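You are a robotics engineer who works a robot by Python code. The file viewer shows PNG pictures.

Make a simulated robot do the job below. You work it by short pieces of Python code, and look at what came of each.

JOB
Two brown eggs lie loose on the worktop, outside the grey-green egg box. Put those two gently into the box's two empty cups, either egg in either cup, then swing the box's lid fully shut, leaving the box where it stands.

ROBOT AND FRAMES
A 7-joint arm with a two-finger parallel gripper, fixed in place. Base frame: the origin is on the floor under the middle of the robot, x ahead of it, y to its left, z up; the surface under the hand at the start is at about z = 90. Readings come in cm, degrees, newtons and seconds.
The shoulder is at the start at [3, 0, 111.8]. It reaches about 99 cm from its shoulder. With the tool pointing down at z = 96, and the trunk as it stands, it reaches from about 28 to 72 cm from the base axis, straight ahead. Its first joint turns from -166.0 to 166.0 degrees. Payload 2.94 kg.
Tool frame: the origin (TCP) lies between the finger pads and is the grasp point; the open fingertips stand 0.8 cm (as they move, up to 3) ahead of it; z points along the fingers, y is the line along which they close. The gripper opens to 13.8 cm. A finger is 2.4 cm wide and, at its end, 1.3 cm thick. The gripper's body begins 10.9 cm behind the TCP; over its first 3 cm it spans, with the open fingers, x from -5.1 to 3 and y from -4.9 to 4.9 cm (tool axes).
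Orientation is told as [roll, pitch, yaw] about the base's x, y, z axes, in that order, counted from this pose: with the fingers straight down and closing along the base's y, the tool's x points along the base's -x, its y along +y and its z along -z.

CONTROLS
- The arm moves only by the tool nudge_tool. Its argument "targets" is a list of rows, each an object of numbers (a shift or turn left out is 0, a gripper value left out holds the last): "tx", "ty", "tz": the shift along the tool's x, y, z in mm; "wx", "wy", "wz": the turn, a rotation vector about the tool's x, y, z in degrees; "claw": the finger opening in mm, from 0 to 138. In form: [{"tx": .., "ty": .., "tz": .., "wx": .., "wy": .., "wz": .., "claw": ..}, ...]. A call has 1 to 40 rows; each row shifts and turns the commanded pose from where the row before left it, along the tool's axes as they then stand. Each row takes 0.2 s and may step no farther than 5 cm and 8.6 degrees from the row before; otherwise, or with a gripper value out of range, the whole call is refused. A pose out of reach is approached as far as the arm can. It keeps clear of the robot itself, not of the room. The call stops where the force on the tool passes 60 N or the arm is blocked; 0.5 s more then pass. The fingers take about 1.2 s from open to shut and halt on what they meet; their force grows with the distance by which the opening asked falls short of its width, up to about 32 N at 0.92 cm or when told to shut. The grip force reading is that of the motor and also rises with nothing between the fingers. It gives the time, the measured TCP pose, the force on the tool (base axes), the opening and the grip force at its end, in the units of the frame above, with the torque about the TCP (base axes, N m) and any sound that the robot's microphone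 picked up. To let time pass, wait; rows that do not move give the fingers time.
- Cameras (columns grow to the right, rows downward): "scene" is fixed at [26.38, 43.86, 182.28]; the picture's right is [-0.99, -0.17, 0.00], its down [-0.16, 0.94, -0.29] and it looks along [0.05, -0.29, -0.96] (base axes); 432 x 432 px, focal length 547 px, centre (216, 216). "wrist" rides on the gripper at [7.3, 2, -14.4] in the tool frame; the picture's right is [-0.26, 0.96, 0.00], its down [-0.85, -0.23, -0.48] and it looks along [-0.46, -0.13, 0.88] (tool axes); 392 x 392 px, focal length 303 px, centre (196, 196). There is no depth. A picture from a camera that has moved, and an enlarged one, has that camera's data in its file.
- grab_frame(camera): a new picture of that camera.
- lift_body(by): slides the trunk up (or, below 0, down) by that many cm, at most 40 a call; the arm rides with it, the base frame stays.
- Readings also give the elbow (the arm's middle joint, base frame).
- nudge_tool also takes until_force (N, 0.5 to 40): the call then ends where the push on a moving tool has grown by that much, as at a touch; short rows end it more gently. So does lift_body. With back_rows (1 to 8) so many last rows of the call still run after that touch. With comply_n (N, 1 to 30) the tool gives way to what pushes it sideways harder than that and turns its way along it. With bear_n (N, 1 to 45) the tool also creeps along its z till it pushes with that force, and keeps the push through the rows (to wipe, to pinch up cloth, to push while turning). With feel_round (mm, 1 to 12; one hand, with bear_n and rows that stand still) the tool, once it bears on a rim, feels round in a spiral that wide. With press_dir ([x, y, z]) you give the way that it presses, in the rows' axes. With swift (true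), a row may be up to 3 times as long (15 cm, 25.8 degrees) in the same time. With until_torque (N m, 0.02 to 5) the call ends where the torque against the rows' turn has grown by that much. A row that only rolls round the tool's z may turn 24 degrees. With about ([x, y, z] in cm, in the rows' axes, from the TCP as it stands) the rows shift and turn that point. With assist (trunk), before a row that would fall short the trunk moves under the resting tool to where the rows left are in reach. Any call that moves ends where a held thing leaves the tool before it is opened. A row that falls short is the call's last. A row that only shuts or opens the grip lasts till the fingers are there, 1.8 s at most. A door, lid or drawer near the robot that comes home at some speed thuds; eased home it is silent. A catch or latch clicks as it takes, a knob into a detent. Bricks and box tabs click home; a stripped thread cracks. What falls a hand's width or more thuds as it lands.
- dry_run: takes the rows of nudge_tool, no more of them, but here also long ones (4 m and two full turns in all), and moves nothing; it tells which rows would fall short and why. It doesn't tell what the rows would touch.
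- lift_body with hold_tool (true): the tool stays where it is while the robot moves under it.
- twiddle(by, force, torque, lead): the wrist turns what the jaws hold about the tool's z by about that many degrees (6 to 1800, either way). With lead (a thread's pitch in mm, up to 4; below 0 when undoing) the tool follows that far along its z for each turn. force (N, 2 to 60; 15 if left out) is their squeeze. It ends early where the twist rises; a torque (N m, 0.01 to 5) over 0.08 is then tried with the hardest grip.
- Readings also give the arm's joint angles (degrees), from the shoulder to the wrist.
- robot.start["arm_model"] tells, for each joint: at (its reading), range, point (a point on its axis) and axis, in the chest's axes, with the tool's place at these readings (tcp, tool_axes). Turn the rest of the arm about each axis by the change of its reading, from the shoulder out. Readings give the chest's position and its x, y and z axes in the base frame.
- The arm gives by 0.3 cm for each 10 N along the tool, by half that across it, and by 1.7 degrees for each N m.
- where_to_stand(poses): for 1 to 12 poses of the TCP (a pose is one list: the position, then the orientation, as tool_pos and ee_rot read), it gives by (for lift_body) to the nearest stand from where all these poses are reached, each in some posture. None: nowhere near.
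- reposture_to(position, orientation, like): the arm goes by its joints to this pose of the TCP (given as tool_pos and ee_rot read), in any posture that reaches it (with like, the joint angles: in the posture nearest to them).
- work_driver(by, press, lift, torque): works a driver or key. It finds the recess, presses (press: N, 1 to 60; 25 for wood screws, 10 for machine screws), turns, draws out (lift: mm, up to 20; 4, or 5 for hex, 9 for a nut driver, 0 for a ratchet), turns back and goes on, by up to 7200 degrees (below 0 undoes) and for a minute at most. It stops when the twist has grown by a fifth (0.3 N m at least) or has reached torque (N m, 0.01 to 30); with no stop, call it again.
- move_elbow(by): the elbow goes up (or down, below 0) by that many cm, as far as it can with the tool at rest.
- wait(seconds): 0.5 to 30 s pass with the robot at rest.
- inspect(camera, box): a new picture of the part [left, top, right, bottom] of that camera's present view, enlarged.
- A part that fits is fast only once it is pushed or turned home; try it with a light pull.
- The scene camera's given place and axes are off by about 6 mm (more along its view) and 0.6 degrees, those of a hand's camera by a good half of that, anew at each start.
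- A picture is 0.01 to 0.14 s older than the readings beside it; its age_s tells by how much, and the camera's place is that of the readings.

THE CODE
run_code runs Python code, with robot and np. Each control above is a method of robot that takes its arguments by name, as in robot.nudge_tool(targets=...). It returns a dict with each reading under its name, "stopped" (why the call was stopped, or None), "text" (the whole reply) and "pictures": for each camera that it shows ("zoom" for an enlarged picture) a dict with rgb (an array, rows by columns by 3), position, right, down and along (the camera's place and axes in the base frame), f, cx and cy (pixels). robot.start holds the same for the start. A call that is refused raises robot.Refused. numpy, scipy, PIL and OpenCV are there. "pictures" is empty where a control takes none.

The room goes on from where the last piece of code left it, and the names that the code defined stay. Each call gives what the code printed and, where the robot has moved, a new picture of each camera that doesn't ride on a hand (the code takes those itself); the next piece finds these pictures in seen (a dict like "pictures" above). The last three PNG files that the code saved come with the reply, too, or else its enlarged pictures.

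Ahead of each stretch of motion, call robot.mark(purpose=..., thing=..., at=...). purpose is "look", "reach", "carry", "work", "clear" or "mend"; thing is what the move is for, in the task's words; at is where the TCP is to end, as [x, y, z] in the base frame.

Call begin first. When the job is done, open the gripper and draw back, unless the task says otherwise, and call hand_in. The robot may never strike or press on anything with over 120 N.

Request:
begin()

```text
The code runs in /workdir/runs/start0.
time_s: 0.0
tool_pos: [47.58, 13.82, 126.58]
ee_rot: [0.0, 0.0, 0.1]
wrist_force: [-0.8, 0.4, 0.1]
wrist_torque: [0.02, 0.03, 0.02]
grip_width: 13.8
gripper_force: 0.0
joint angles: [-14.8, 14.7, 3.3, 67.5, -0.8, 97.8, 17.8]
elbow: [14.78, 3.57, 145.88]
trunk travel left (down, up): [-33.8, 11.6]
chest position: [0.03, 0.08, 111.82]
chest axes: [[1.0, 0.0004, 0.0], [-0.0004, 1.0, 0.0], [0.0, 0.0, 1.0]]
at 0 s; pictures: scene
```

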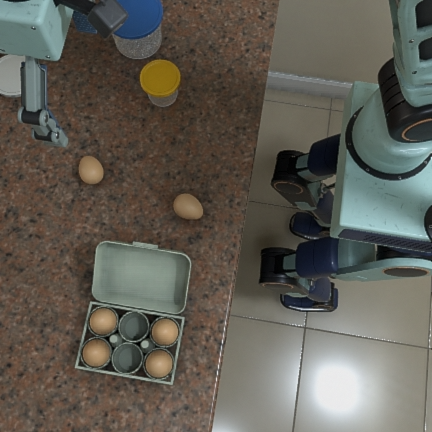

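```python
import numpy as np, json
from PIL import Image
print({k:v for k,v in robot.start.items() if k not in('pictures',)})
p=robot.start['pictures']['scene']
print({k:v for k,v in p.items() if k!='rgb'})
w=robot.grab_frame(camera='wrist')
print(w['text'])
w0=w['pictures']['wrist']
print({k:v for k,v in w0.items() if k!='rgb'})
Image.fromarray(w0['rgb']).resize((784,784),Image.LANCZOS).save('w0.png')
z=robot.inspect(camera='scene',box=[60,230,210,395])
zb=z['pictures']['zoom']
print({k:v for k,v in zb.items() if k!='rgb'}, zb['rgb'].shape)
Image.fromarray(zb['rgb']).save('z0.png')
z=robot.inspect(camera='scene',box=[65,115,215,265])
ze=z['pictures']['zoom']
Image.fromarray(ze['rgb']).save('z1.png')
```

```text
{'stopped': None, 'text': 'time_s: 0.0\ntool_pos: [47.58, 13.82, 126.58]\nee_rot: [0.0, 0.0, 0.1]\nwrist_force: [-0.8, 0.4, 0.1]\nwrist_torque: [0.02, 0.03, 0.02]\ngrip_width: 13.8\ngripper_force: 0.0\njoint angles: [-14.8, 14.7, 3.3, 67.5, -0.8, 97.8, 17.8]\nelbow: [14.78, 3.57, 145.88]\ntrunk travel left (down, up): [-33.8, 11.6]\nchest position: [0.03, 0.08, 111.82]\nchest axes: [[1.0, 0.0004, 0.0], [-0.0004, 1.0, 0.0], [0.0, 0.0, 1.0]]', 'time_s': 0.0, 'tool_pos': [47.58, 13.82, 126.58], 'ee_rot': [0.0, 0.0, 0.1], 'wrist_force': [-0.8, 0.4, 0.1], 'wrist_torque': [0.02, 0.03, 0.02], 'grip_width': 13.8, 'gripper_force': 0.0, 'joint angles': [-14.8, 14.7, 3.3, 67.5, -0.8, 97.8, 17.8], 'elbow': [14.78, 3.57, 145.88], 'trunk travel left (down, up)': [-33.8, 11.6], 'chest position': [0.03, 0.08, 111.82], 'chest axes': [[1.0, 0.0004, 0.0], [-0.0004, 1.0, 0.0], [0.0, 0.0, 1.0]], 'arm_model': {'at': [-14.77, 14.75, 3.27, 67.5, -0.84, 97.78, 17.79], 'range': [[-164.0, 164.0], [-84.0, 118.0], [-147.0, 147.0], [2.0, 147.0], [-164.0, 164.0], [-115.0, 115.0], [-172.0, 172.0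]], 'point': [[3.0, 0.0, -14.0], [3.0, 0.0, 0.0], [5.66, 0.7, 10.44], [15.01, 3.37, 33.94], [25.15, 6.57, 38.85], [47.6, 13.79, 42.07], [47.6, 13.79, 35.07]], 'axis': [[0.0, 0.0, -1.0], [-0.2549, 0.967, 0.0], [0.2462, 0.0649, 0.967], [-0.3078, 0.9513, 0.0145], [0.9433, 0.3031, 0.1353], [-0.306, 0.952, 0.0], [-0.0001, 0.0, -1.0]], 'slides': [False, False, False, False, False, False, False], 'tcp': [47.6, 13.79, 14.87], 'tool_axes': [[-1.0, -0.0005, 0.0001], [-0.0005, 1.0, 0.0], [-0.0001, 0.0, -1.0]]}}
{'position': array([ 26.38,  43.86, 182.28]), 'right': array([-0.9858, -0.1676,  0.    ]), 'down': array([-0.1604,  0.9432, -0.2908]), 'along': array([ 0.0487, -0.2867, -0.9568]), 'f': 547.0, 'cx': 216.0, 'cy': 216.0, 'age_s': 0.094}
taken
{'position': array([ 40.41,  15.71, 140.99]), 'right': array([ 2.613e-01,  9.653e-01, -5.000e-04]), 'down': array([ 0.8488, -0.2296,  0.4763]), 'along': array([ 0.4595, -0.1248, -0.8793]), 'f': 303.4, 'cx': 196.0, 'cy': 196.0, 'age_s': 0.083}
{'position': array([ 26.38,  43.86, 182.28]), 'right': array([-0.9858, -0.1676,  0.    ]), 'down': array([-0.1604,  0.9432, -0.2908]), 'along': array([ 0.0487, -0.2867, -0.9568]), 'f': 1432.2, 'cx': 428.1, 'cy': -36.7, 'age_s': 0.094} (432, 432, 3)
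at 0 s; pictures: w0.png, z0.png, z1.png
```

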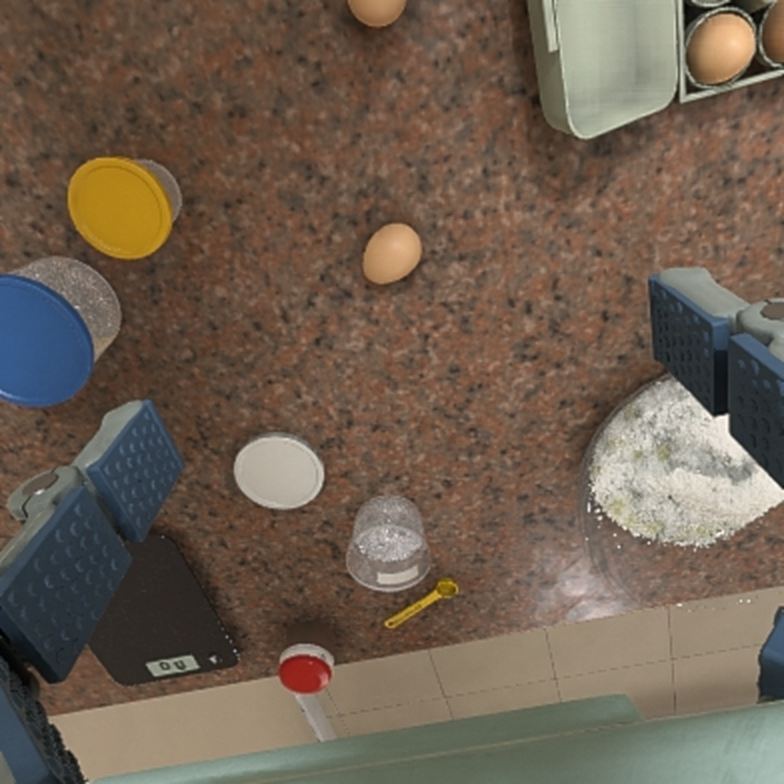

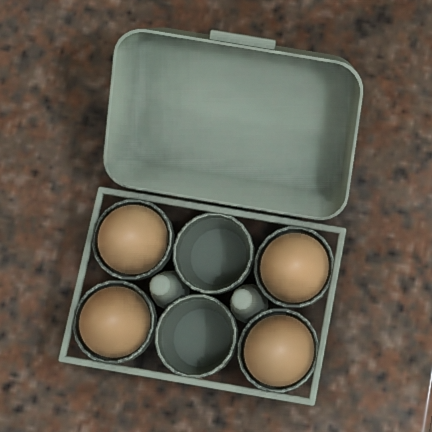

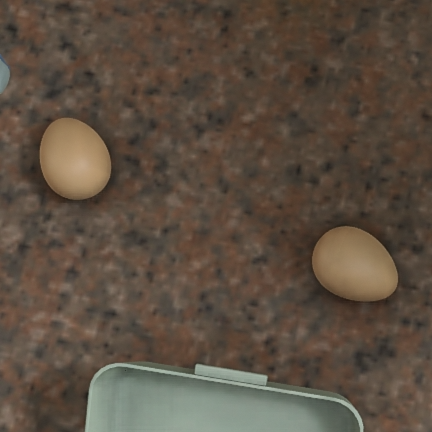

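```python
def ray(p,u,v):
    d=np.array(p['along'])+np.array(p['right'])*(u-p['cx'])/p['f']+np.array(p['down'])*(v-p['cy'])/p['f']
    return np.array(p['position']),d/np.linalg.norm(d)
def onz(p,u,v,z):
    o,d=ray(p,u,v); return o+d*(z-o[2])/d[2]
def proj(p,X):
    d=np.array(X)-np.array(p['position']); a=d@p['along']
    return np.array([p['cx']+p['f']*(d@p['right'])/a,p['cy']+p['f']*(d@p['down'])/a])
def tri(*obs):
    A=np.zeros((3,3));b=np.zeros(3);R=[]
    for p,u,v in obs:
        o,d=ray(p,u,v);M=np.eye(3)-np.outer(d,d);A+=M;b+=M@o;R.append((o,M))
    X=np.linalg.solve(A,b)
    return X,[round(float(np.linalg.norm(M@(X-o))),2) for o,M in R]
def zoom(cam,box,name=None,sc=2):
    p=robot.inspect(camera=cam,box=box)['pictures']['zoom']
    if name:
        h,w=p['rgb'].shape[:2]
        Image.fromarray(p['rgb']).resize((w*sc,h*sc),Image.BICUBIC).save(name)
    return p
zb=zoom('scene',[65,290,195,400],'a.png')
zl=zoom('scene',[80,215,200,335],'b.png')
zw=zoom('wrist',[252,0,392,140],'c.png')
for q in (zb,zl,zw): print(q['f'],q['cx'],q['cy'],q['rgb'].shape)
```

```text
1817.8 501.8 -212.7 (432, 432, 3)
1969.3 489.6 3.6 (432, 432, 3)
849.5 -156.8 548.8 (392, 392, 3)
at 0 s; pictures: a.png, b.png, c.png
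```

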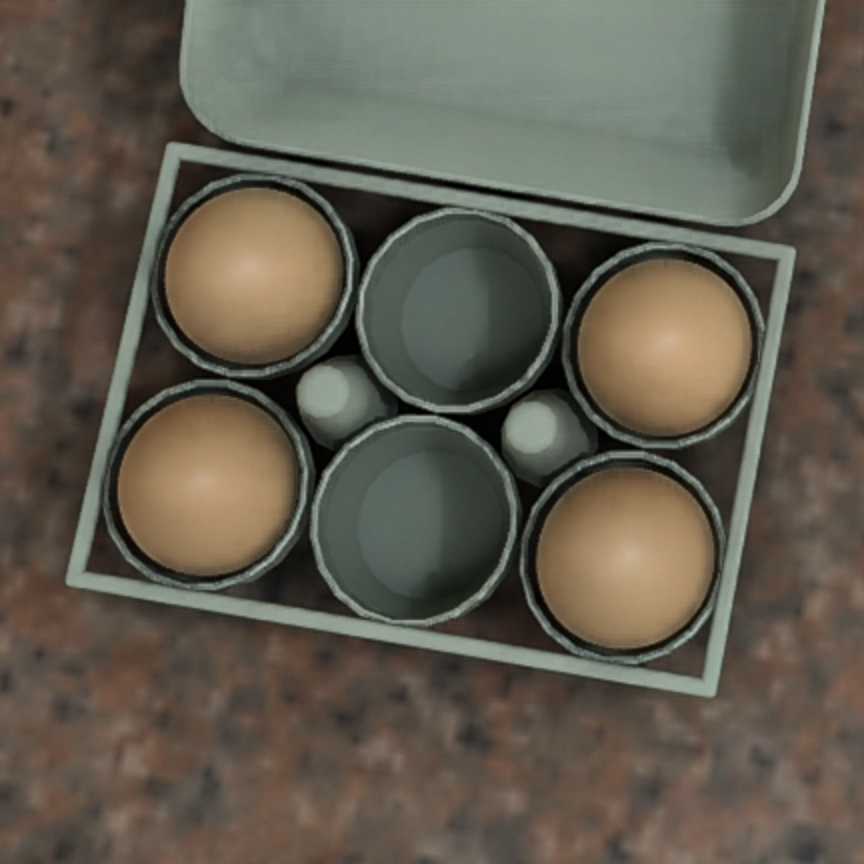

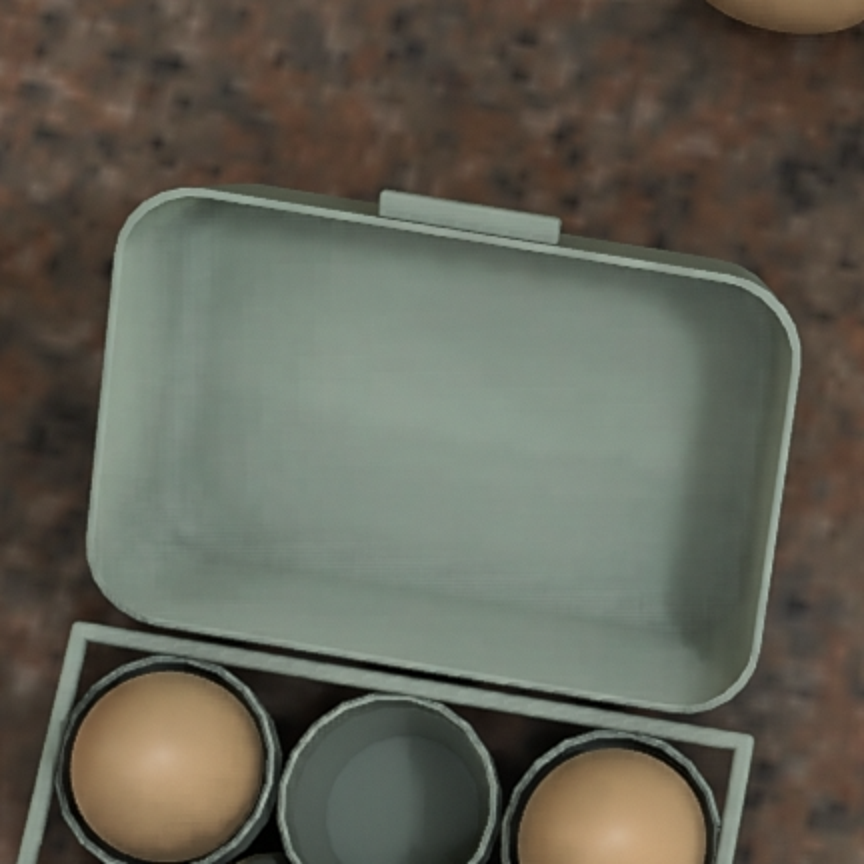

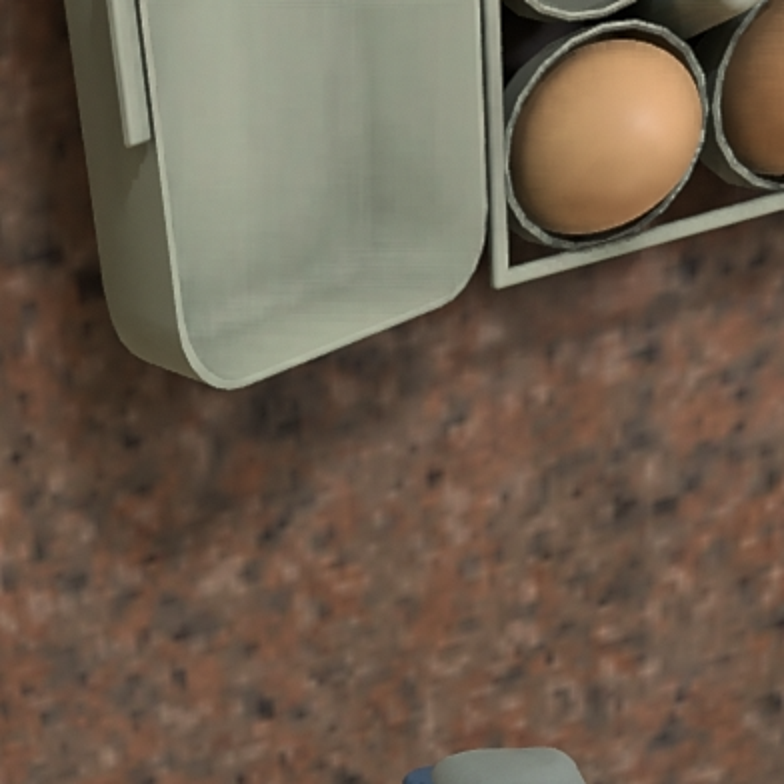

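```python
np.set_printoptions(precision=2,suppress=True)
S=robot.start['pictures']['scene']
print('corner far hinge',tri((zb,169/2,143/2),(zw,496/2,288/2)))
print('tab corner',tri((zl,382/2,191/2),(zw,127/2,147/2)))
print('tab corner inner',tri((zl,380/2,215/2),(zw,149/2,141/2)))
print('egg in box',tri((zb,253/2,276/2),(zw,607/2,137/2)))
print('egg A',tri((ze,75,159),(w0,392/2,254/2)))
print('egg B',tri((ze,355,264),(w0,377/2,0/2)))
print('yellow lid',tri((S,160,77),(w0,120/2,207/2)))
for z in (93,94):
    print(z)
    for n,(u,v) in dict(c1=(169,143),c2=(796,248),c3=(715,696),c4=(66,584),cupA=(458,311),cupB=(416,520),e1=(255,276),e2=(664,346),e3=(208,484),e4=(623,557)).items():
        print(n,onz(zb,u/2,v/2,z))
e1=zoom('scene',[66,145,116,195],'a.png')
e2=zoom('scene',[163,182,213,232],'b.png')
e3=zoom('wrist',[166,97,226,157],'c.png')
```

```text
corner far hinge (array([48.34, 34.89, 93.38]), [0.21, 0.21])
tab corner (array([42.55, 25.12, 98.89]), [0.23, 0.23])
tab corner inner (array([42.54, 25.63, 98.71]), [0.2, 0.2])
egg in box (array([45.62, 37.67, 93.34]), [0.19, 0.19])
egg A (array([53.92, 12.14, 91.97]), [0.28, 0.28])
egg B (array([36.25, 15.62, 90.72]), [0.14, 0.14])
yellow lid (array([ 43.75,  -3.01, 101.32]), [0.18, 0.18])
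93
c1 [48.64 34.88 93.  ]
c2 [33.03 34.81 93.  ]
c3 [32.99 45.36 93.  ]
c4 [48.62 45.44 93.  ]
cupA [40.81 37.66 93.  ]
cupB [40.76 42.62 93.  ]
e1 [45.84 37.67 93.  ]
e2 [35.74 37.64 93.  ]
e3 [45.83 42.64 93.  ]
e4 [35.74 42.63 93.  ]
94
c1 [48.39 34.98 94.  ]
c2 [32.96 34.91 94.  ]
c3 [32.92 45.34 94.  ]
c4 [48.37 45.43 94.  ]
cupA [40.65 37.73 94.  ]
cupB [40.6  42.63 94.  ]
e1 [45.62 37.74 94.  ]
e2 [35.63 37.71 94.  ]
e3 [45.61 42.65 94.  ]
e4 [35.64 42.64 94.  ]
at 0 s; pictures: a.png, b.png, c.png
```

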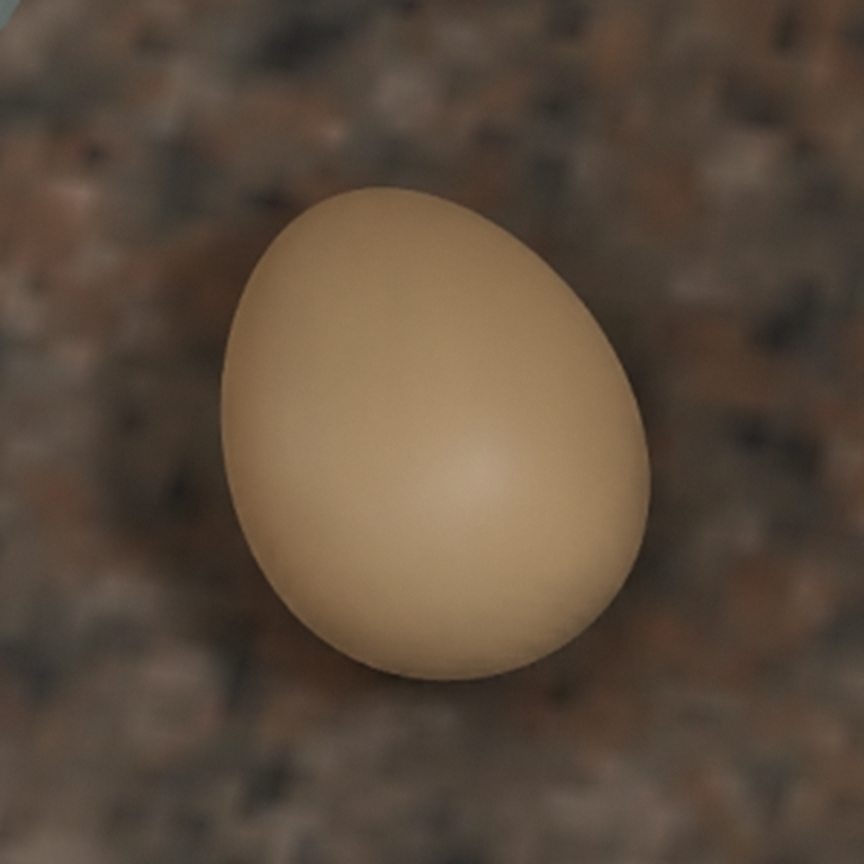

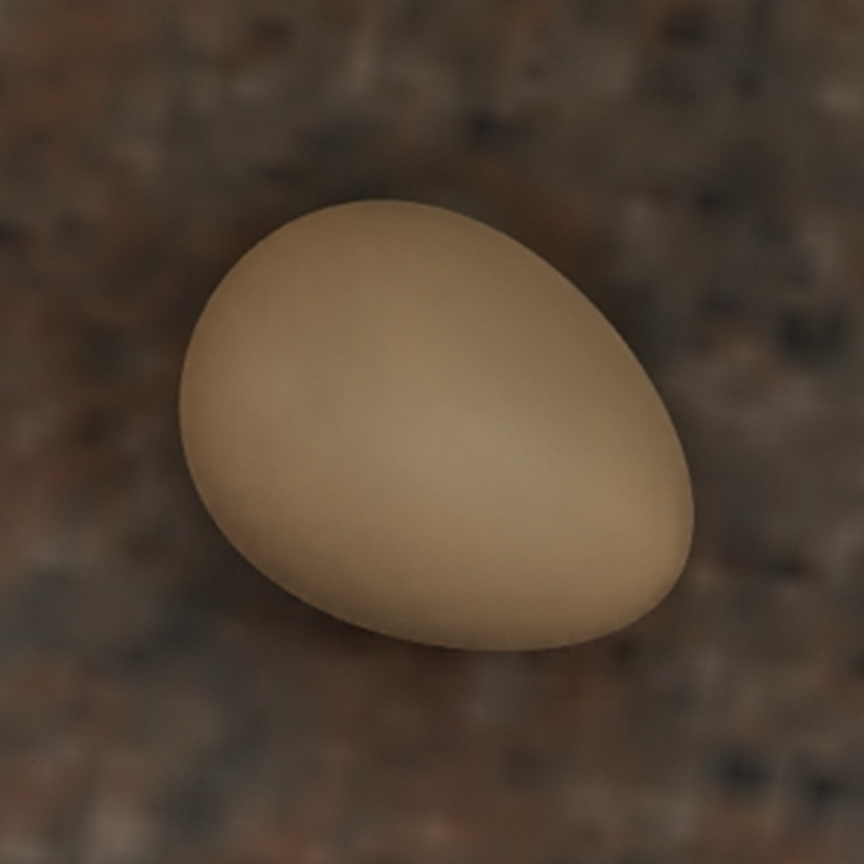

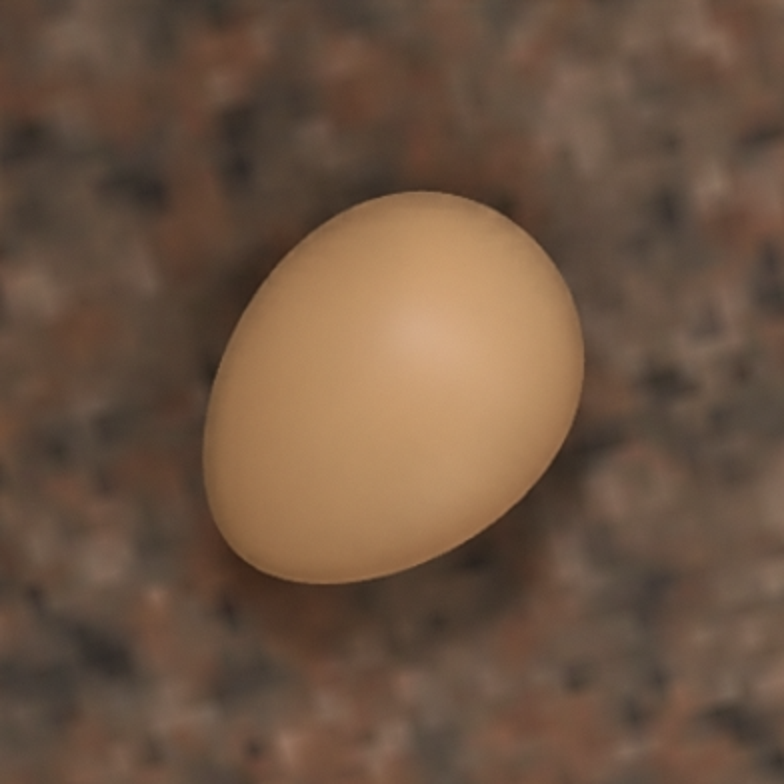

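```python
f1=zoom('wrist',[292,120,392,220],'a.png')
f2=zoom('wrist',[0,185,110,295],'b.png')
f3=zoom('scene',[0,0,160,160],'c.png')
for q in (f1,f2,f3): print(q['f'],q['cx'],q['cy'],q['rgb'].shape)
```

```text
1189.2 -376.3 297.9 (392, 392, 3)
1081.1 698.5 39.2 (392, 392, 3)
1477.0 583.2 583.2 (432, 432, 3)
at 0 s; pictures: a.png, b.png, c.png
```

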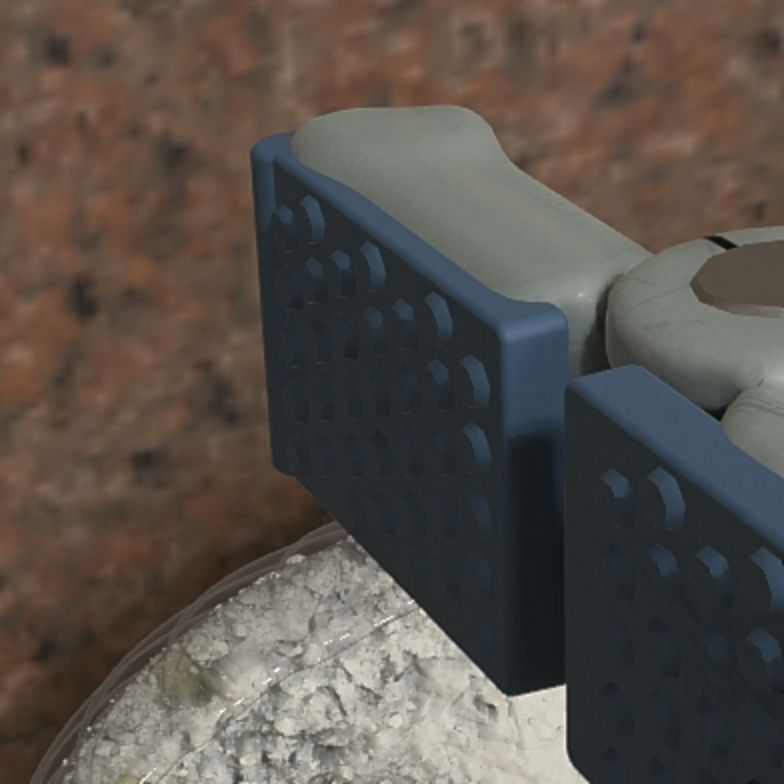

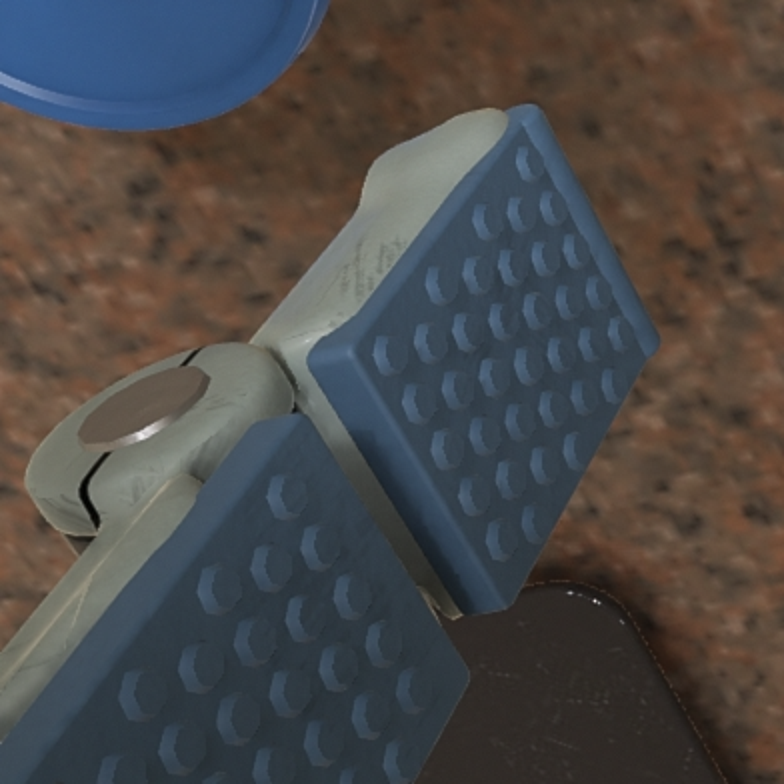

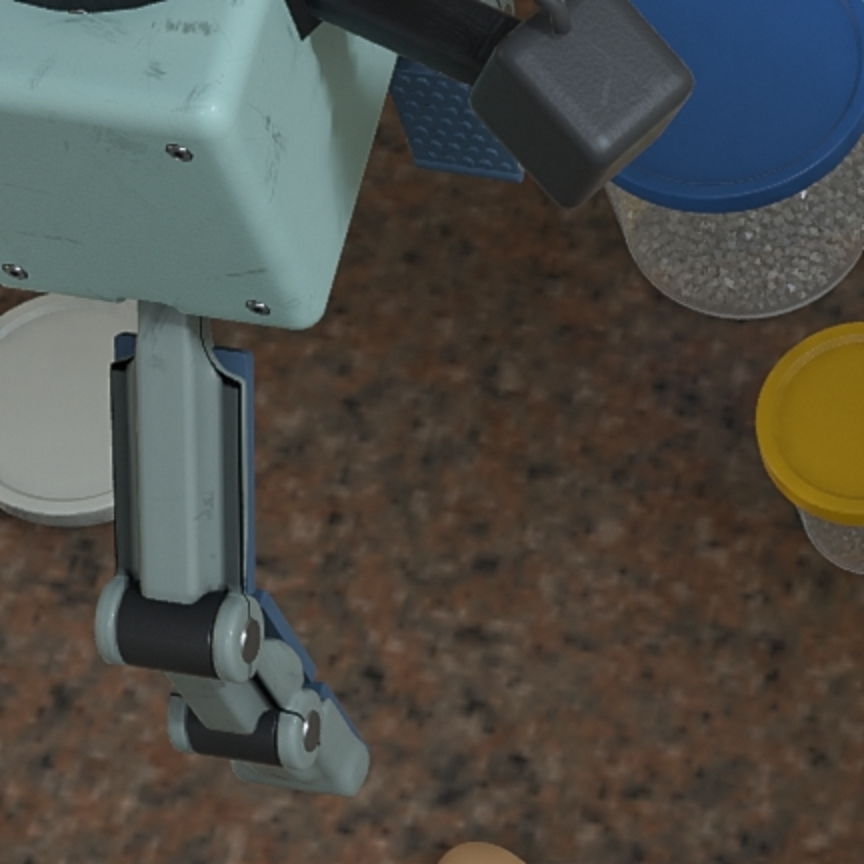

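```python
import cv2
from scipy.spatial.transform import Rotation as Ro, Slerp
from scipy.optimize import least_squares
R0=np.diag([-1.,1,-1])
def Rof(rpy): return Ro.from_euler('xyz',rpy,degrees=True).as_matrix()@R0
def rpyof(R): return Ro.from_matrix(R@R0.T).as_euler('xyz',degrees=True)
P0=np.array(robot.start['tool_pos']);Rs=Rof(robot.start['ee_rot'])
def intool(p,u,v,ax,val,P=P0,R=Rs):
    o,d=ray(p,u,v);o=R.T@(o-P);d=R.T@d
    return o+d*(val-o[ax])/d[ax]
print('R finger')
for u,v in [(252,150),(274,470),(500,325),(508,695),(568,385),(568,755)]: print(intool(f1,u/2,v/2,1,6.9))
for u,v in [(470,108),(510,162),(650,253),(563,310),(750,275)]: print(' side',intool(f1,u/2,v/2,0,1.15))
print('L finger')
for u,v in [(537,104),(661,348),(355,347),(508,608),(303,415),(470,680)]: print(intool(f2,u/2,v/2,1,-6.9))
for u,v in [(375,160),(358,210),(252,340),(308,352),(145,405),(25,475)]: print(' side',intool(f2,u/2,v/2,0,1.15))
print('scene finger')
for u,v in [(250,640),(313,730),(355,796),(368,757),(235,682),(297,770)]: print(intool(f3,u/2,v/2,0,1.2))
for u,v in [(523,181),(415,166)]: print(intool(f3,u/2,v/2,2,0.8))
# outlines
def outline(p,c,r0,r1,n=72):
    im=cv2.GaussianBlur(p['rgb'].astype(np.float32),(0,0),1.0)
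    g=im[...,0]*0.5+im[...,1]*0.8-im[...,2]*0.5
    from scipy.ndimage import map_coordinates
    pts=[]
    for a in np.linspace(0,2*np.pi,n,endpoint=False):
        rr=np.arange(r0,r1,0.25)
        s=map_coordinates(g,[c[1]+rr*np.sin(a)-.5,c[0]+rr*np.cos(a)-.5],order=1,mode='nearest')
        k=np.argmin(s[6:]-s[:-6])+3
        pts.append([c[0]+rr[k]*np.cos(a),c[1]+rr[k]*np.sin(a)])
    return np.array(pts)
o1=outline(e1,(217,217),80,145);o2=outline(e2,(217,213),80,150);o3=outline(e3,(196,194),65,125)
def eggprof(a,b,k,n=200):
    t=np.linspace(0,np.pi,n); s=a*np.cos(t); r=b*np.sin(t)*(1-k*np.cos(t)); return s,r
def eggres(x,p,pts):
    C=x[:3];az,el,a,b,k=x[3:8]
    ax=np.array([np.cos(az)*np.cos(el),np.sin(az)*np.cos(el),np.sin(el)])
    u=np.cross(ax,[0.01,0.02,1]);u/=np.linalg.norm(u);v=np.cross(ax,u)
    s,r=eggprof(a,b,k,60);ph=np.linspace(0,2*np.pi,90)
    X=C+s[:,None,None]*ax+r[:,None,None]*(np.cos(ph)[None,:,None]*u+np.sin(ph)[None,:,None]*v)
    d=X.reshape(-1,3)-p['position'];al=d@p['along']
    q=np.c_[p['cx']+p['f']*(d@p['right'])/al,p['cy']+p['f']*(d@p['down'])/al]
    an=np.linspace(0,2*np.pi,36,endpoint=False);N=np.c_[np.cos(an),np.sin(an)]
    return ((q@N.T).max(0)-(pts@N.T).max(0))/p['f']*al.mean()
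for p,o,n in((e1,o1,'a'),(e2,o2,'b'),(e3,o3,'c')):
    im=p['rgb'].copy()
    for q in o: cv2.circle(im,(int(q[0]),int(q[1])),1,(0,255,0),-1)
    Image.fromarray(im).save(n+'.png')
def fA(x):
    y=x.copy();y[:3]+=np.array([x[8],x[9],0])
    return np.r_[eggres(y,e1,o1),eggres(x,e3,o3),0.01*x[8:]]
r=least_squares(fA,[53.9,12.1,92,-0.9,0,2.75,2.15,0.1,0,0],loss='soft_l1',f_scale=0.02);print(r.x,np.degrees(r.x[3:5]),r.fun.std());EA=r.x
r=least_squares(lambda x:np.r_[eggres(x,e2,o2),x[2]-EA[2],x[4]-EA[4]],[36,16,92,2.8,0,2.75,2.15,0.1],loss='soft_l1',f_scale=0.02);print(r.x,np.degrees(r.x[3:5]),r.fun.std());EB=r.x
```

```text
R finger
[0.85 6.9  0.48]
[-1.54  6.9   0.51]
[ 1.04  6.9  -3.  ]
[-1.26  6.9  -2.99]
[ 1.01  6.9  -3.71]
[-1.22  6.9  -3.68]
 side [ 1.15  7.88 -0.43]
 side [ 1.15  7.71 -1.32]
 side [ 1.15  7.73 -2.82]
 side [ 1.15  7.12 -3.2 ]
 side [ 1.15  7.97 -3.3 ]
L finger
[ 0.9 -6.9  0.6]
[-1.5  -6.9   0.53]
[ 0.94 -6.9  -2.76]
[-1.33 -6.9  -2.82]
[ 0.96 -6.9  -3.51]
[-1.33 -6.9  -3.52]
 side [ 1.15 -7.78 -0.29]
 side [ 1.15 -7.54 -1.11]
 side [ 1.15 -7.56 -2.72]
 side [ 1.15 -6.98 -3.06]
 side [ 1.15 -8.04 -3.25]
 side [ 1.15 -8.58 -3.78]
scene finger
[ 1.2   9.03 -8.49]
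[ 1.2   8.91 -4.57]
[ 1.2   8.92 -1.54]
[ 1.2   8.   -1.41]
[ 1.2   9.92 -8.62]
[ 1.2   9.86 -4.81]
[ 0.39 -7.08  0.8 ]
[-2.08 -7.06  0.8 ]
[53.79 11.93 91.72 -1.   -0.14  2.76  2.07  0.16  0.61  0.03] [-57.15  -8.18] 0.005595741458644126
[35.94 15.99 91.72  2.79 -0.14  2.74  2.08  0.17] [159.94  -8.15] 0.004100577412155128
at 0 s; pictures: a.png, b.png, c.png
```

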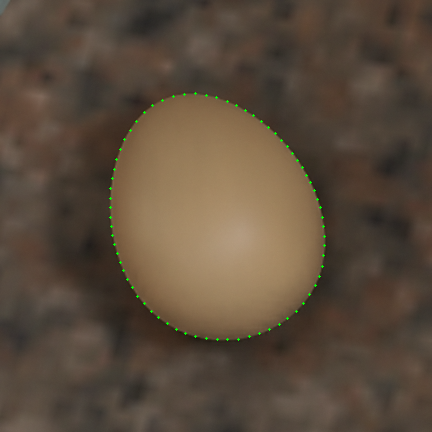

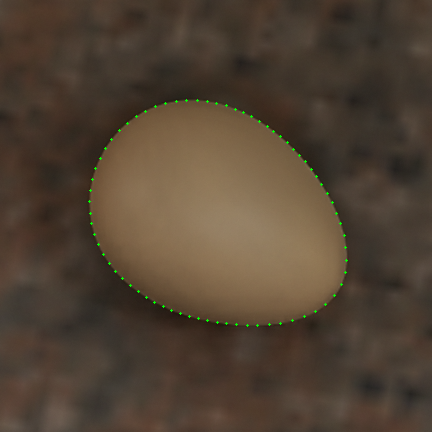

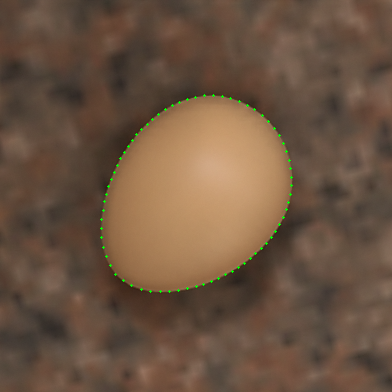

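```python
from scipy.interpolate import CubicSpline, PchipInterpolator
from scipy.spatial.transform import RotationSpline
state=dict(P=P0.copy(),R=Rs.copy(),claw=138.)
def Rt(yaw,tilt,roll=0):
    # tilt>0: fingers lean toward the tool's +x (camera side up); roll about the level axis across the closing line
    return Ro.from_euler('z',yaw,degrees=True).as_matrix()@Ro.from_euler('x',roll,degrees=True).as_matrix()@R0@Ro.from_euler('y',tilt,degrees=True).as_matrix()
def rows_from(poses,P=None,R=None):
    P=state['P'] if P is None else P;R=state['R'] if R is None else R
    rows=[]
    for q in poses:
        p,r=q[0],q[1]
        t=R.T@(p-P)*10;w=Ro.from_matrix(R.T@r).as_rotvec(degrees=True)
        row=dict(zip(('tx','ty','tz','wx','wy','wz'),[float(v) for v in np.r_[t,w]]))
        if len(q)>2 and q[2] is not None: row['claw']=float(q[2])
        rows.append(row);P,R=p,r
    return rows
def path(wps,vmax=3.5,wmax=8.0,P=None,R=None,c0=None,ramp=3):
    P=state['P'] if P is None else P;R=state['R'] if R is None else R;c0=state['claw'] if c0 is None else c0
    Ps=np.array([P]+[w[0] for w in wps],float);Rr=Ro.from_matrix([R]+[w[1] for w in wps])
    cs=[c0]
    for w in wps: cs.append(w[2] if len(w)>2 and w[2] is not None else cs[-1])
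    d=[max(np.linalg.norm(Ps[i+1]-Ps[i])/vmax,np.degrees((Rr[i].inv()*Rr[i+1]).magnitude())/wmax,1e-3) for i in range(len(wps))]
    T=np.r_[0,np.cumsum(d)]
    fp=PchipInterpolator(T,Ps);fc=PchipInterpolator(T,cs)
    mid=Slerp([0,1],Rr[[0,len(Rr)-1]])(0.5)
    frv=PchipInterpolator(T,(mid.inv()*Rr).as_rotvec());fr=lambda t: mid*Ro.from_rotvec(frv(t))
    tt=np.linspace(0,T[-1],600);pp=fp(tt);rr=fr(tt)
    ds=np.maximum(np.linalg.norm(np.diff(pp,axis=0),axis=1)/vmax,np.degrees((rr[:-1].inv()*rr[1:]).magnitude())/wmax)+1e-9
    s=np.r_[0,np.cumsum(ds)]
    n=1
    while True:
        k=np.arange(n);v=np.minimum(1,np.minimum((k+1)/(ramp+0.5),(n-k)/(ramp+0.5)))
        if v.sum()>=s[-1]: break
        n+=1
    ti=np.interp(np.cumsum(v)/v.sum()*s[-1],s,tt)
    ch=len(set(cs))>1
    return [(fp(t),fr(t).as_matrix(),float(fc(t)) if ch else None) for t in ti]
log=[]
def run(poses,**kw):
    r=robot.nudge_tool(targets=rows_from(poses),**kw)
    Pm,Rm=np.array(r['tool_pos']),Rof(r['ee_rot'])
    print(r['text'])
    print('err',Pm-poses[-1][0],Ro.from_matrix(poses[-1][1].T@Rm).as_rotvec(degrees=True))
    if r['stopped']: state['P'],state['R']=Pm,Rm
    else: state['P'],state['R']=np.array(poses[-1][0]),poses[-1][1]
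    state['Pm'],state['Rm']=Pm,Rm
    for q in poses:
        if len(q)>2 and q[2] is not None: state['claw']=q[2]
    log.append(r);return r
views=[dict(w0,P=P0,R=Rs)]
def wrist(name='w.png'):
    p=robot.grab_frame(camera='wrist')['pictures']['wrist'];p=dict(p,P=state['Pm'],R=state['Rm']);views.append(p)
    Image.fromarray(p['rgb']).resize((784,784),Image.BICUBIC).save(name);return p
def axis(x): return np.array([np.cos(x[3])*np.cos(x[4]),np.sin(x[3])*np.cos(x[4]),np.sin(x[4])])
WA=EA[:3]-0.42*axis(EA);WB=EB[:3]-0.42*axis(EB)
cpt=np.array([0.3,0,2.25])
RA=Rt(122.9,38);PA=WA-RA@cpt
print(RA,PA,axis(EA))
preA=PA+np.array([0,0,3.])-RA[:,2]*4
ps=path([(preA,RA,62)]);print(len(ps));print(robot.dry_run(targets=rows_from(ps))['text'])
RB=Rt(-20,55);PB=WB-RB@cpt
cupA=np.array([40.7,37.7,94.5]);cupB=np.array([40.7,42.6,95])
for yw in (0,45,135,180):
    Rp=Rt(yw,-40)
    seq=[(preA,RA),(PA,RA),(PA+[0,0,12],RA),(cupA-Rp@cpt+[0,0,8],Rp),(cupA-Rp@cpt,Rp)]
    print(yw,robot.dry_run(targets=rows_from(seq))['text'])
Rp=Rt(0,-40);Rq=Rt(0,-27)
seq=[(cupA-Rp@cpt+[0,0,8],Rp),(cupA-Rp@cpt,Rp),(cupA-Rp@cpt+[0,0,8],Rp),(PB+[0,0,12],RB),(PB,RB),(PB+[0,0,12],RB),(cupB-Rq@cpt+[0,0,8],Rq),(cupB-Rq@cpt,Rq)]
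print(robot.dry_run(targets=rows_from(seq)))
```

```text
[[ 0.43 -0.84  0.33]
 [-0.66 -0.54 -0.52]
 [ 0.62  0.   -0.79]] [52.68 13.64 93.36] [ 0.54 -0.83 -0.14]
19
every row is in reach
0 every row is in reach
45 every row is in reach
135 every row is in reach
180 every row is in reach
{'stopped': None, 'text': 'every row is in reach', 'every row is in reach': '', 'pictures': {}}
at 0 s; pictures: scene
```

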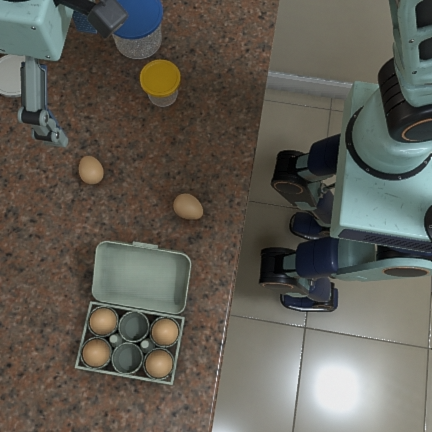

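```python
robot.mark(purpose='reach',thing='first loose brown egg',at=[float(v) for v in PA])
r=run(path([(preA,RA,58)]))
w1=wrist('w.png')
print({k:v for k,v in w1.items() if k!='rgb'})
print(proj(w1,WA))
```

```text
time_s: 4.2
tool_pos: [51.34, 15.76, 99.41]
ee_rot: [0.3, 38.1, 123.1]
wrist_force: [-0.5, 0.1, 0.5]
wrist_torque: [0.02, -0.02, -0.03]
grip_width: 5.92
gripper_force: 0.1
joint angles: [-25.3, 30.5, 15.3, 101.6, -51.5, 65.9, -54.5]
elbow: [21.5, 9.62, 141.32]
joints allow a turn about the tool's z of: [310.0, -120.0]
trunk travel left (down, up): [-33.8, 11.6]
chest position: [0.03, 0.08, 111.82]
chest axes: [[1.0, 0.0, 0.0], [0.0, 1.0, 0.0], [0.0, 0.0, 1.0]]
err [-0.01  0.05 -0.11] [-0.18  0.1  -0.16]
{'position': array([ 48.05,  17.37, 115.28]), 'right': array([-0.92, -0.35, -0.16]), 'down': array([-0.33,  0.93, -0.15]), 'along': array([ 0.2 , -0.09, -0.98]), 'f': 303.4, 'cx': 196.0, 'cy': 196.0, 'age_s': 0.094, 'P': array([51.34, 15.76, 99.41]), 'R': array([[ 0.43, -0.84,  0.33],
       [-0.66, -0.54, -0.52],
       [ 0.62,  0.  , -0.79]])}
[200.83 159.  ]
at 4 s; pictures: scene, w.png
```

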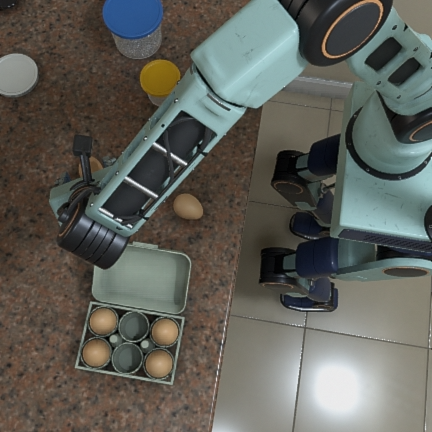

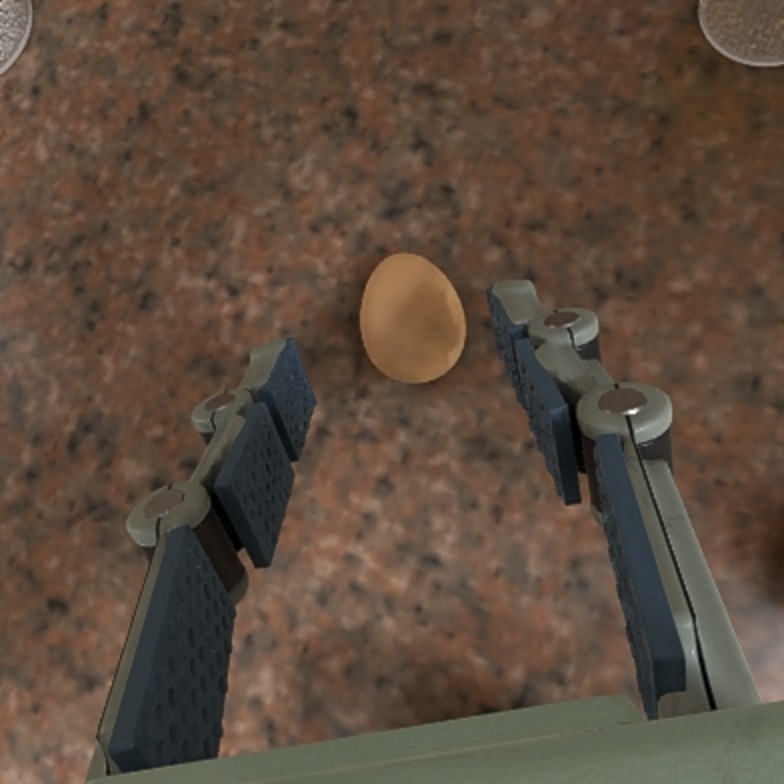

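```python
def wz(box,name=None):
    p=zoom('wrist',box,name);return dict(p,P=state['Pm'],R=state['Rm'])
g1=wz([225,125,305,205],'a.png');g2=wz([90,160,170,240],'b.png');g3=wz([161,114,251,204],'c.png')
for q in (zw,e3,f1,f2): q['P']=P0;q['R']=Rs
def ortho(p,x0,x1,y0,y1,z,res):
    xs=np.arange(x0,x1,res);ys=np.arange(y0,y1,res);X,Y=np.meshgrid(xs,ys)
    d=np.stack([X,Y,np.full_like(X,z)],-1)-p['position'];a=d@p['along']
    u=p['cx']+p['f']*(d@p['right'])/a-.5;v=p['cy']+p['f']*(d@p['down'])/a-.5
    g=cv2.cvtColor(p['rgb'],cv2.COLOR_RGB2GRAY).astype(np.float32)
    im=cv2.remap(np.log(g+10),u.astype(np.float32),v.astype(np.float32),cv2.INTER_LINEAR,borderValue=0)
    ok=(u>1)&(v>1)&(u<g.shape[1]-2)&(v<g.shape[0]-2)&(a>0)
    im=cv2.GaussianBlur(im,(0,0),1.2)-cv2.GaussianBlur(im,(0,0),6)
    return im,ok
def match(pa,pb,z=89.8,res=0.08,hw=22,sr=20,thr=0.75,step=36,reg=(22,80,-15,62)):
    A,oa=ortho(pa,*reg,z,res);B,ob=ortho(pb,*reg,z,res);out=[]
    m=hw+sr
    for j in range(m,A.shape[0]-m,step):
        for i in range(m,A.shape[1]-m,step):
            if not(oa[j-hw-8:j+hw+9,i-hw-8:i+hw+9].all() and ob[j-m:j+m+1,i-m:i+m+1].all()): continue
            c=cv2.matchTemplate(B[j-m:j+m+1,i-m:i+m+1],A[j-hw:j+hw+1,i-hw:i+hw+1],cv2.TM_CCOEFF_NORMED)
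            _,mx,_,(u,v)=cv2.minMaxLoc(c)
            if mx<thr or min(u,v)<1 or max(u,v)>2*sr-1: continue
            cxx=c[v,u-1]-2*mx+c[v,u+1];cyy=c[v-1,u]-2*mx+c[v+1,u]
            if A[j-hw:j+hw+1,i-hw:i+hw+1].std()>0.13: continue
            du=0.5*(c[v,u-1]-c[v,u+1])/cxx;dv=0.5*(c[v-1,u]-c[v+1,u])/cyy
            Xa=np.array([reg[0]+i*res,reg[2]+j*res,z]);Xb=Xa+[(u+du-sr)*res,(v+dv-sr)*res,0]
            out.append(np.r_[proj(pa,Xa),proj(pb,Xb)])
    return np.array(out)
pairs=[]
for a,b in((views[0],S),(views[0],ze),(views[0],w1),(w1,ze),(w1,f3),(w1,S)):
    m=match(a,b);print(len(m))
    if len(m): pairs.append((a,b,m))
```

```text
128
34
53
18
9
41
at 4 s; pictures: a.png, b.png, c.png
```

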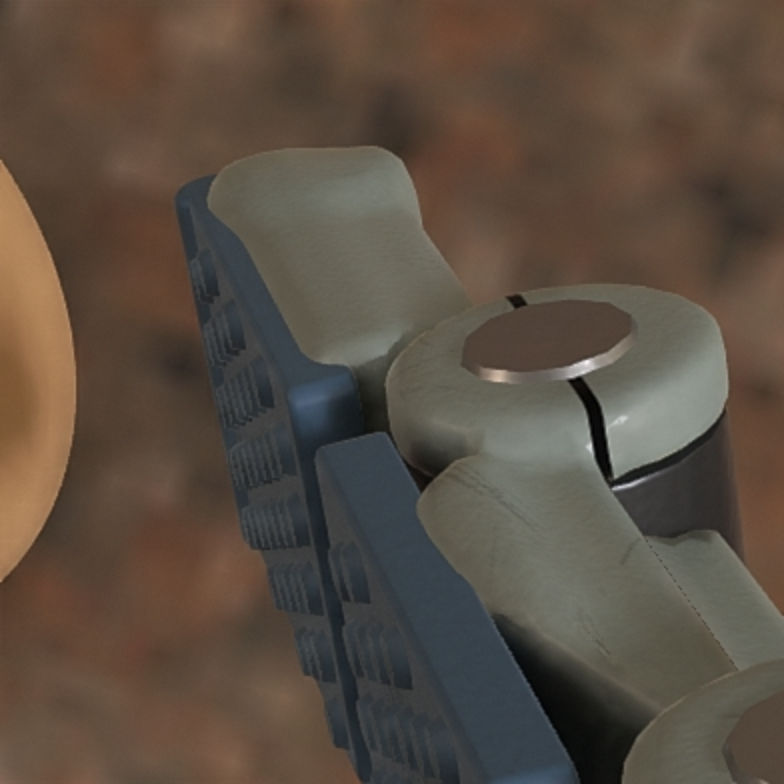

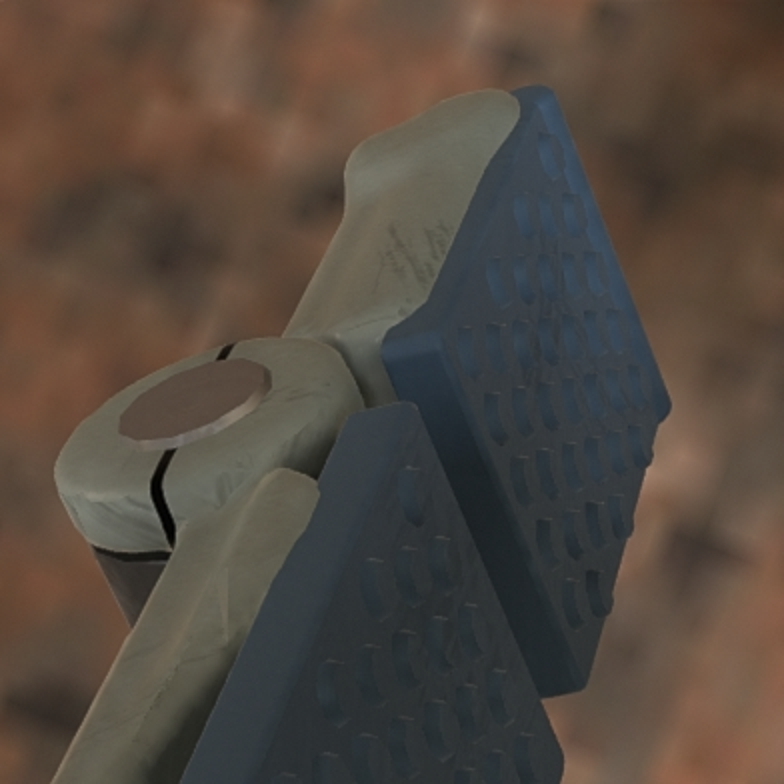

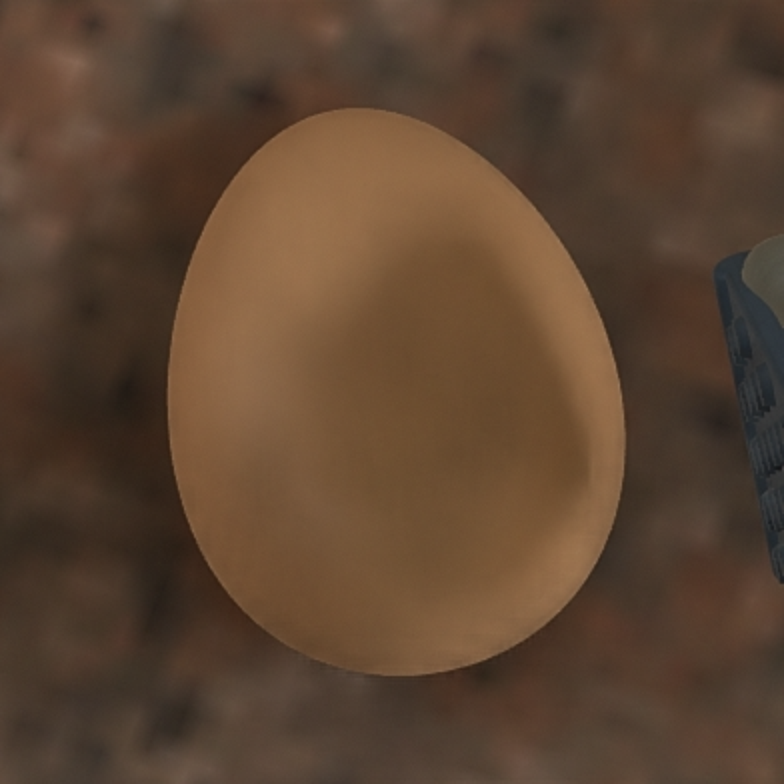

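```python
def corr(p,x=None):
    x=cal if x is None else x
    e=x[:6] if 'P' in p else x[6:12]
    M=np.c_[p['right'],p['down'],p['along']]
    M2=M@Ro.from_rotvec(e[3:6],degrees=True).as_matrix()
    return dict(p,position=p['position']+M@e[:3],right=M2[:,0],down=M2[:,1],along=M2[:,2])
def onzv(p,uv,z):
    d=p['along']+np.outer((uv[:,0]-p['cx'])/p['f'],p['right'])+np.outer((uv[:,1]-p['cy'])/p['f'],p['down'])
    return p['position']+d*((z-p['position'][2])/d[:,2])[:,None]
# pad corners: (pic,u,v,sx,sy,back,which opening)
pc=[(f1,252,150,1,1,0,0),(f1,274,470,-1,1,0,0),(f1,500,325,1,1,1,0),(f1,508,695,-1,1,1,0),
    (f2,537,104,1,-1,0,0),(f2,661,348,-1,-1,0,0),(f2,355,347,1,-1,1,0),(f2,508,608,-1,-1,1,0),
    (g1,176,192,1,1,0,1),(g1,290,390,1,1,1,1),(g2,550,88,1,-1,0,1),(g2,671,410,-1,-1,0,1),(g2,440,332,1,-1,1,1),(g2,584,690,-1,-1,1,1)]
def calres(x,parts=False):
    res=[]
    for a,b,m in pairs:
        res.append((onzv(corr(a,x),m[:,:2],x[12])-onzv(corr(b,x),m[:,2:],x[12]))[:,:2].ravel()/0.06)
    r1=np.concatenate(res);r2=[]
    for p,u,v,sx,sy,bk,k in pc:
        T=np.array([sx*x[13],sy*([6.9,2.96][k]+x[16+k]),[x[18],x[15]][k]-bk*x[14]])
        r2.append((proj(corr(p,x),p['P']+p['R']@T)-[u/2,v/2])/p['f']*17/0.03)
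    r2=np.concatenate(r2)
    r3=np.r_[x[:3]/0.25,x[3:6]/0.3,x[6:9]/0.5,x[9:12]/0.5,(x[13]-1.17)/0.05,x[16:18]/0.1,(x[18]-0.75)/0.08]
    if parts: return r1,r2,r3
    return np.r_[r1,r2,r3]
x0=np.r_[np.zeros(12),89.8,1.17,3.5,2.9,0,0,0.75]
r=least_squares(calres,x0,loss='soft_l1',f_scale=1.5);cal=r.x;print(cal)
print([np.median(abs(q)) for q in calres(cal,True)]);print(np.sqrt(np.diag(np.linalg.inv(r.jac.T@r.jac))))
o4=outline(g3,(197,197),100,155)
def fA(x): return np.r_[eggres(x,corr(e1),o1),eggres(x,corr(e3),o3),eggres(x,corr(g3),o4)]
r=least_squares(fA,EA[:8],loss='soft_l1',f_scale=0.02);print(r.x,np.degrees(r.x[3:5]),r.fun.std());EA=r.x
r=least_squares(lambda x:np.r_[eggres(x,corr(e2),o2),x[2]-EA[2],x[4]-EA[4]],EB,loss='soft_l1',f_scale=0.02);print(r.x,np.degrees(r.x[3:5]),r.fun.std());EB=r.x
print('corner far hinge',tri((corr(zb),169/2,143/2),(corr(zw),496/2,288/2)))
print('tab corner',tri((corr(zl),382/2,191/2),(corr(zw),127/2,147/2)))
print('egg in box',tri((corr(zb),253/2,276/2),(corr(zw),607/2,137/2)))
for u,v in [(390,148),(415,195),(423,232),(470,300),(550,335),(727,365)]: print(' side',intool(corr(g1),u/2,v/2,0,1.15,g1['P'],g1['R']))
```

```text
[-0.14 -0.21 -0.06  0.08  0.05 -0.18  0.16  0.1   0.13  0.03  0.41  0.07
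 90.04  1.19  3.3   3.01  0.02  0.16  0.57]
[np.float64(0.17146035514633934), np.float64(1.1729921379150183), np.float64(0.29037294185783574)]
[0.02 0.05 0.15 0.07 0.05 0.09 0.16 0.13 0.17 0.08 0.09 0.09 0.14 0.01
 0.05 0.08 0.06 0.03 0.08]
[53.43 11.9  91.88 -1.   -0.16  2.76  2.06  0.16] [-57.15  -8.94] 0.007233142260042823
[35.08 15.94 91.88  2.79 -0.16  2.73  2.07  0.17] [160.07  -8.95] 0.00408920437289056
corner far hinge (array([47.74, 34.76, 93.35]), [0.01, 0.01])
tab corner (array([42.02, 25.01, 98.62]), [0.01, 0.01])
egg in box (array([45.04, 37.53, 93.28]), [0.02, 0.02])
 side [1.15 4.35 2.89]
 side [1.15 4.32 2.04]
 side [1.15 4.25 1.47]
 side [1.15 4.27 0.39]
 side [ 1.15  4.52 -0.29]
 side [ 1.15  5.16 -1.11]
at 4 s; pictures: none, as the robot has not moved
```

```python
WA=EA[:3]-0.42*axis(EA);WB=EB[:3]-0.42*axis(EB)
cpt=np.array([0.25,0,2.25])
RA=Rt(122.85,38);PA=WA+[0,0,0.05]-RA@cpt;print(WA,PA)
robot.mark(purpose='reach',thing='first loose brown egg',at=[float(v) for v in PA])
ps=path([(PA,RA)],vmax=2.0)
ps+=[(PA,RA,c) for c in (50,45,41.8,38.5)]
r=run(ps)
w2=wrist('w.png')
h1=wz([130,110,270,250],'a.png')
```

```text
[53.2  12.25 91.94] [52.34 13.58 93.61]
time_s: 6.9
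tool_pos: [52.41, 13.49, 93.7]
ee_rot: [0.2, 38.1, 122.8]
wrist_force: [-0.2, 0.5, 0.8]
mean force: [0.29, -0.18, 0.1]
wrist_torque: [0.02, 0.0, -0.02]
grip_width: 4.03
gripper_force: 5.0
joint angles: [-24.6, 35.7, 12.7, 104.1, -56.1, 59.1, -49.4]
elbow: [24.25, 10.53, 139.04]
joints allow a turn about the tool's z of: [310.0, -130.0]
trunk travel left (down, up): [-33.8, 11.6]
chest position: [0.03, 0.08, 111.82]
chest axes: [[1.0, 0.0, 0.0], [0.0, 1.0, 0.0], [0.0, 0.0, 1.0]]
err [ 0.07 -0.09  0.09] [-0.23  0.1   0.04]
at 7 s; pictures: scene, w.png, a.png
```

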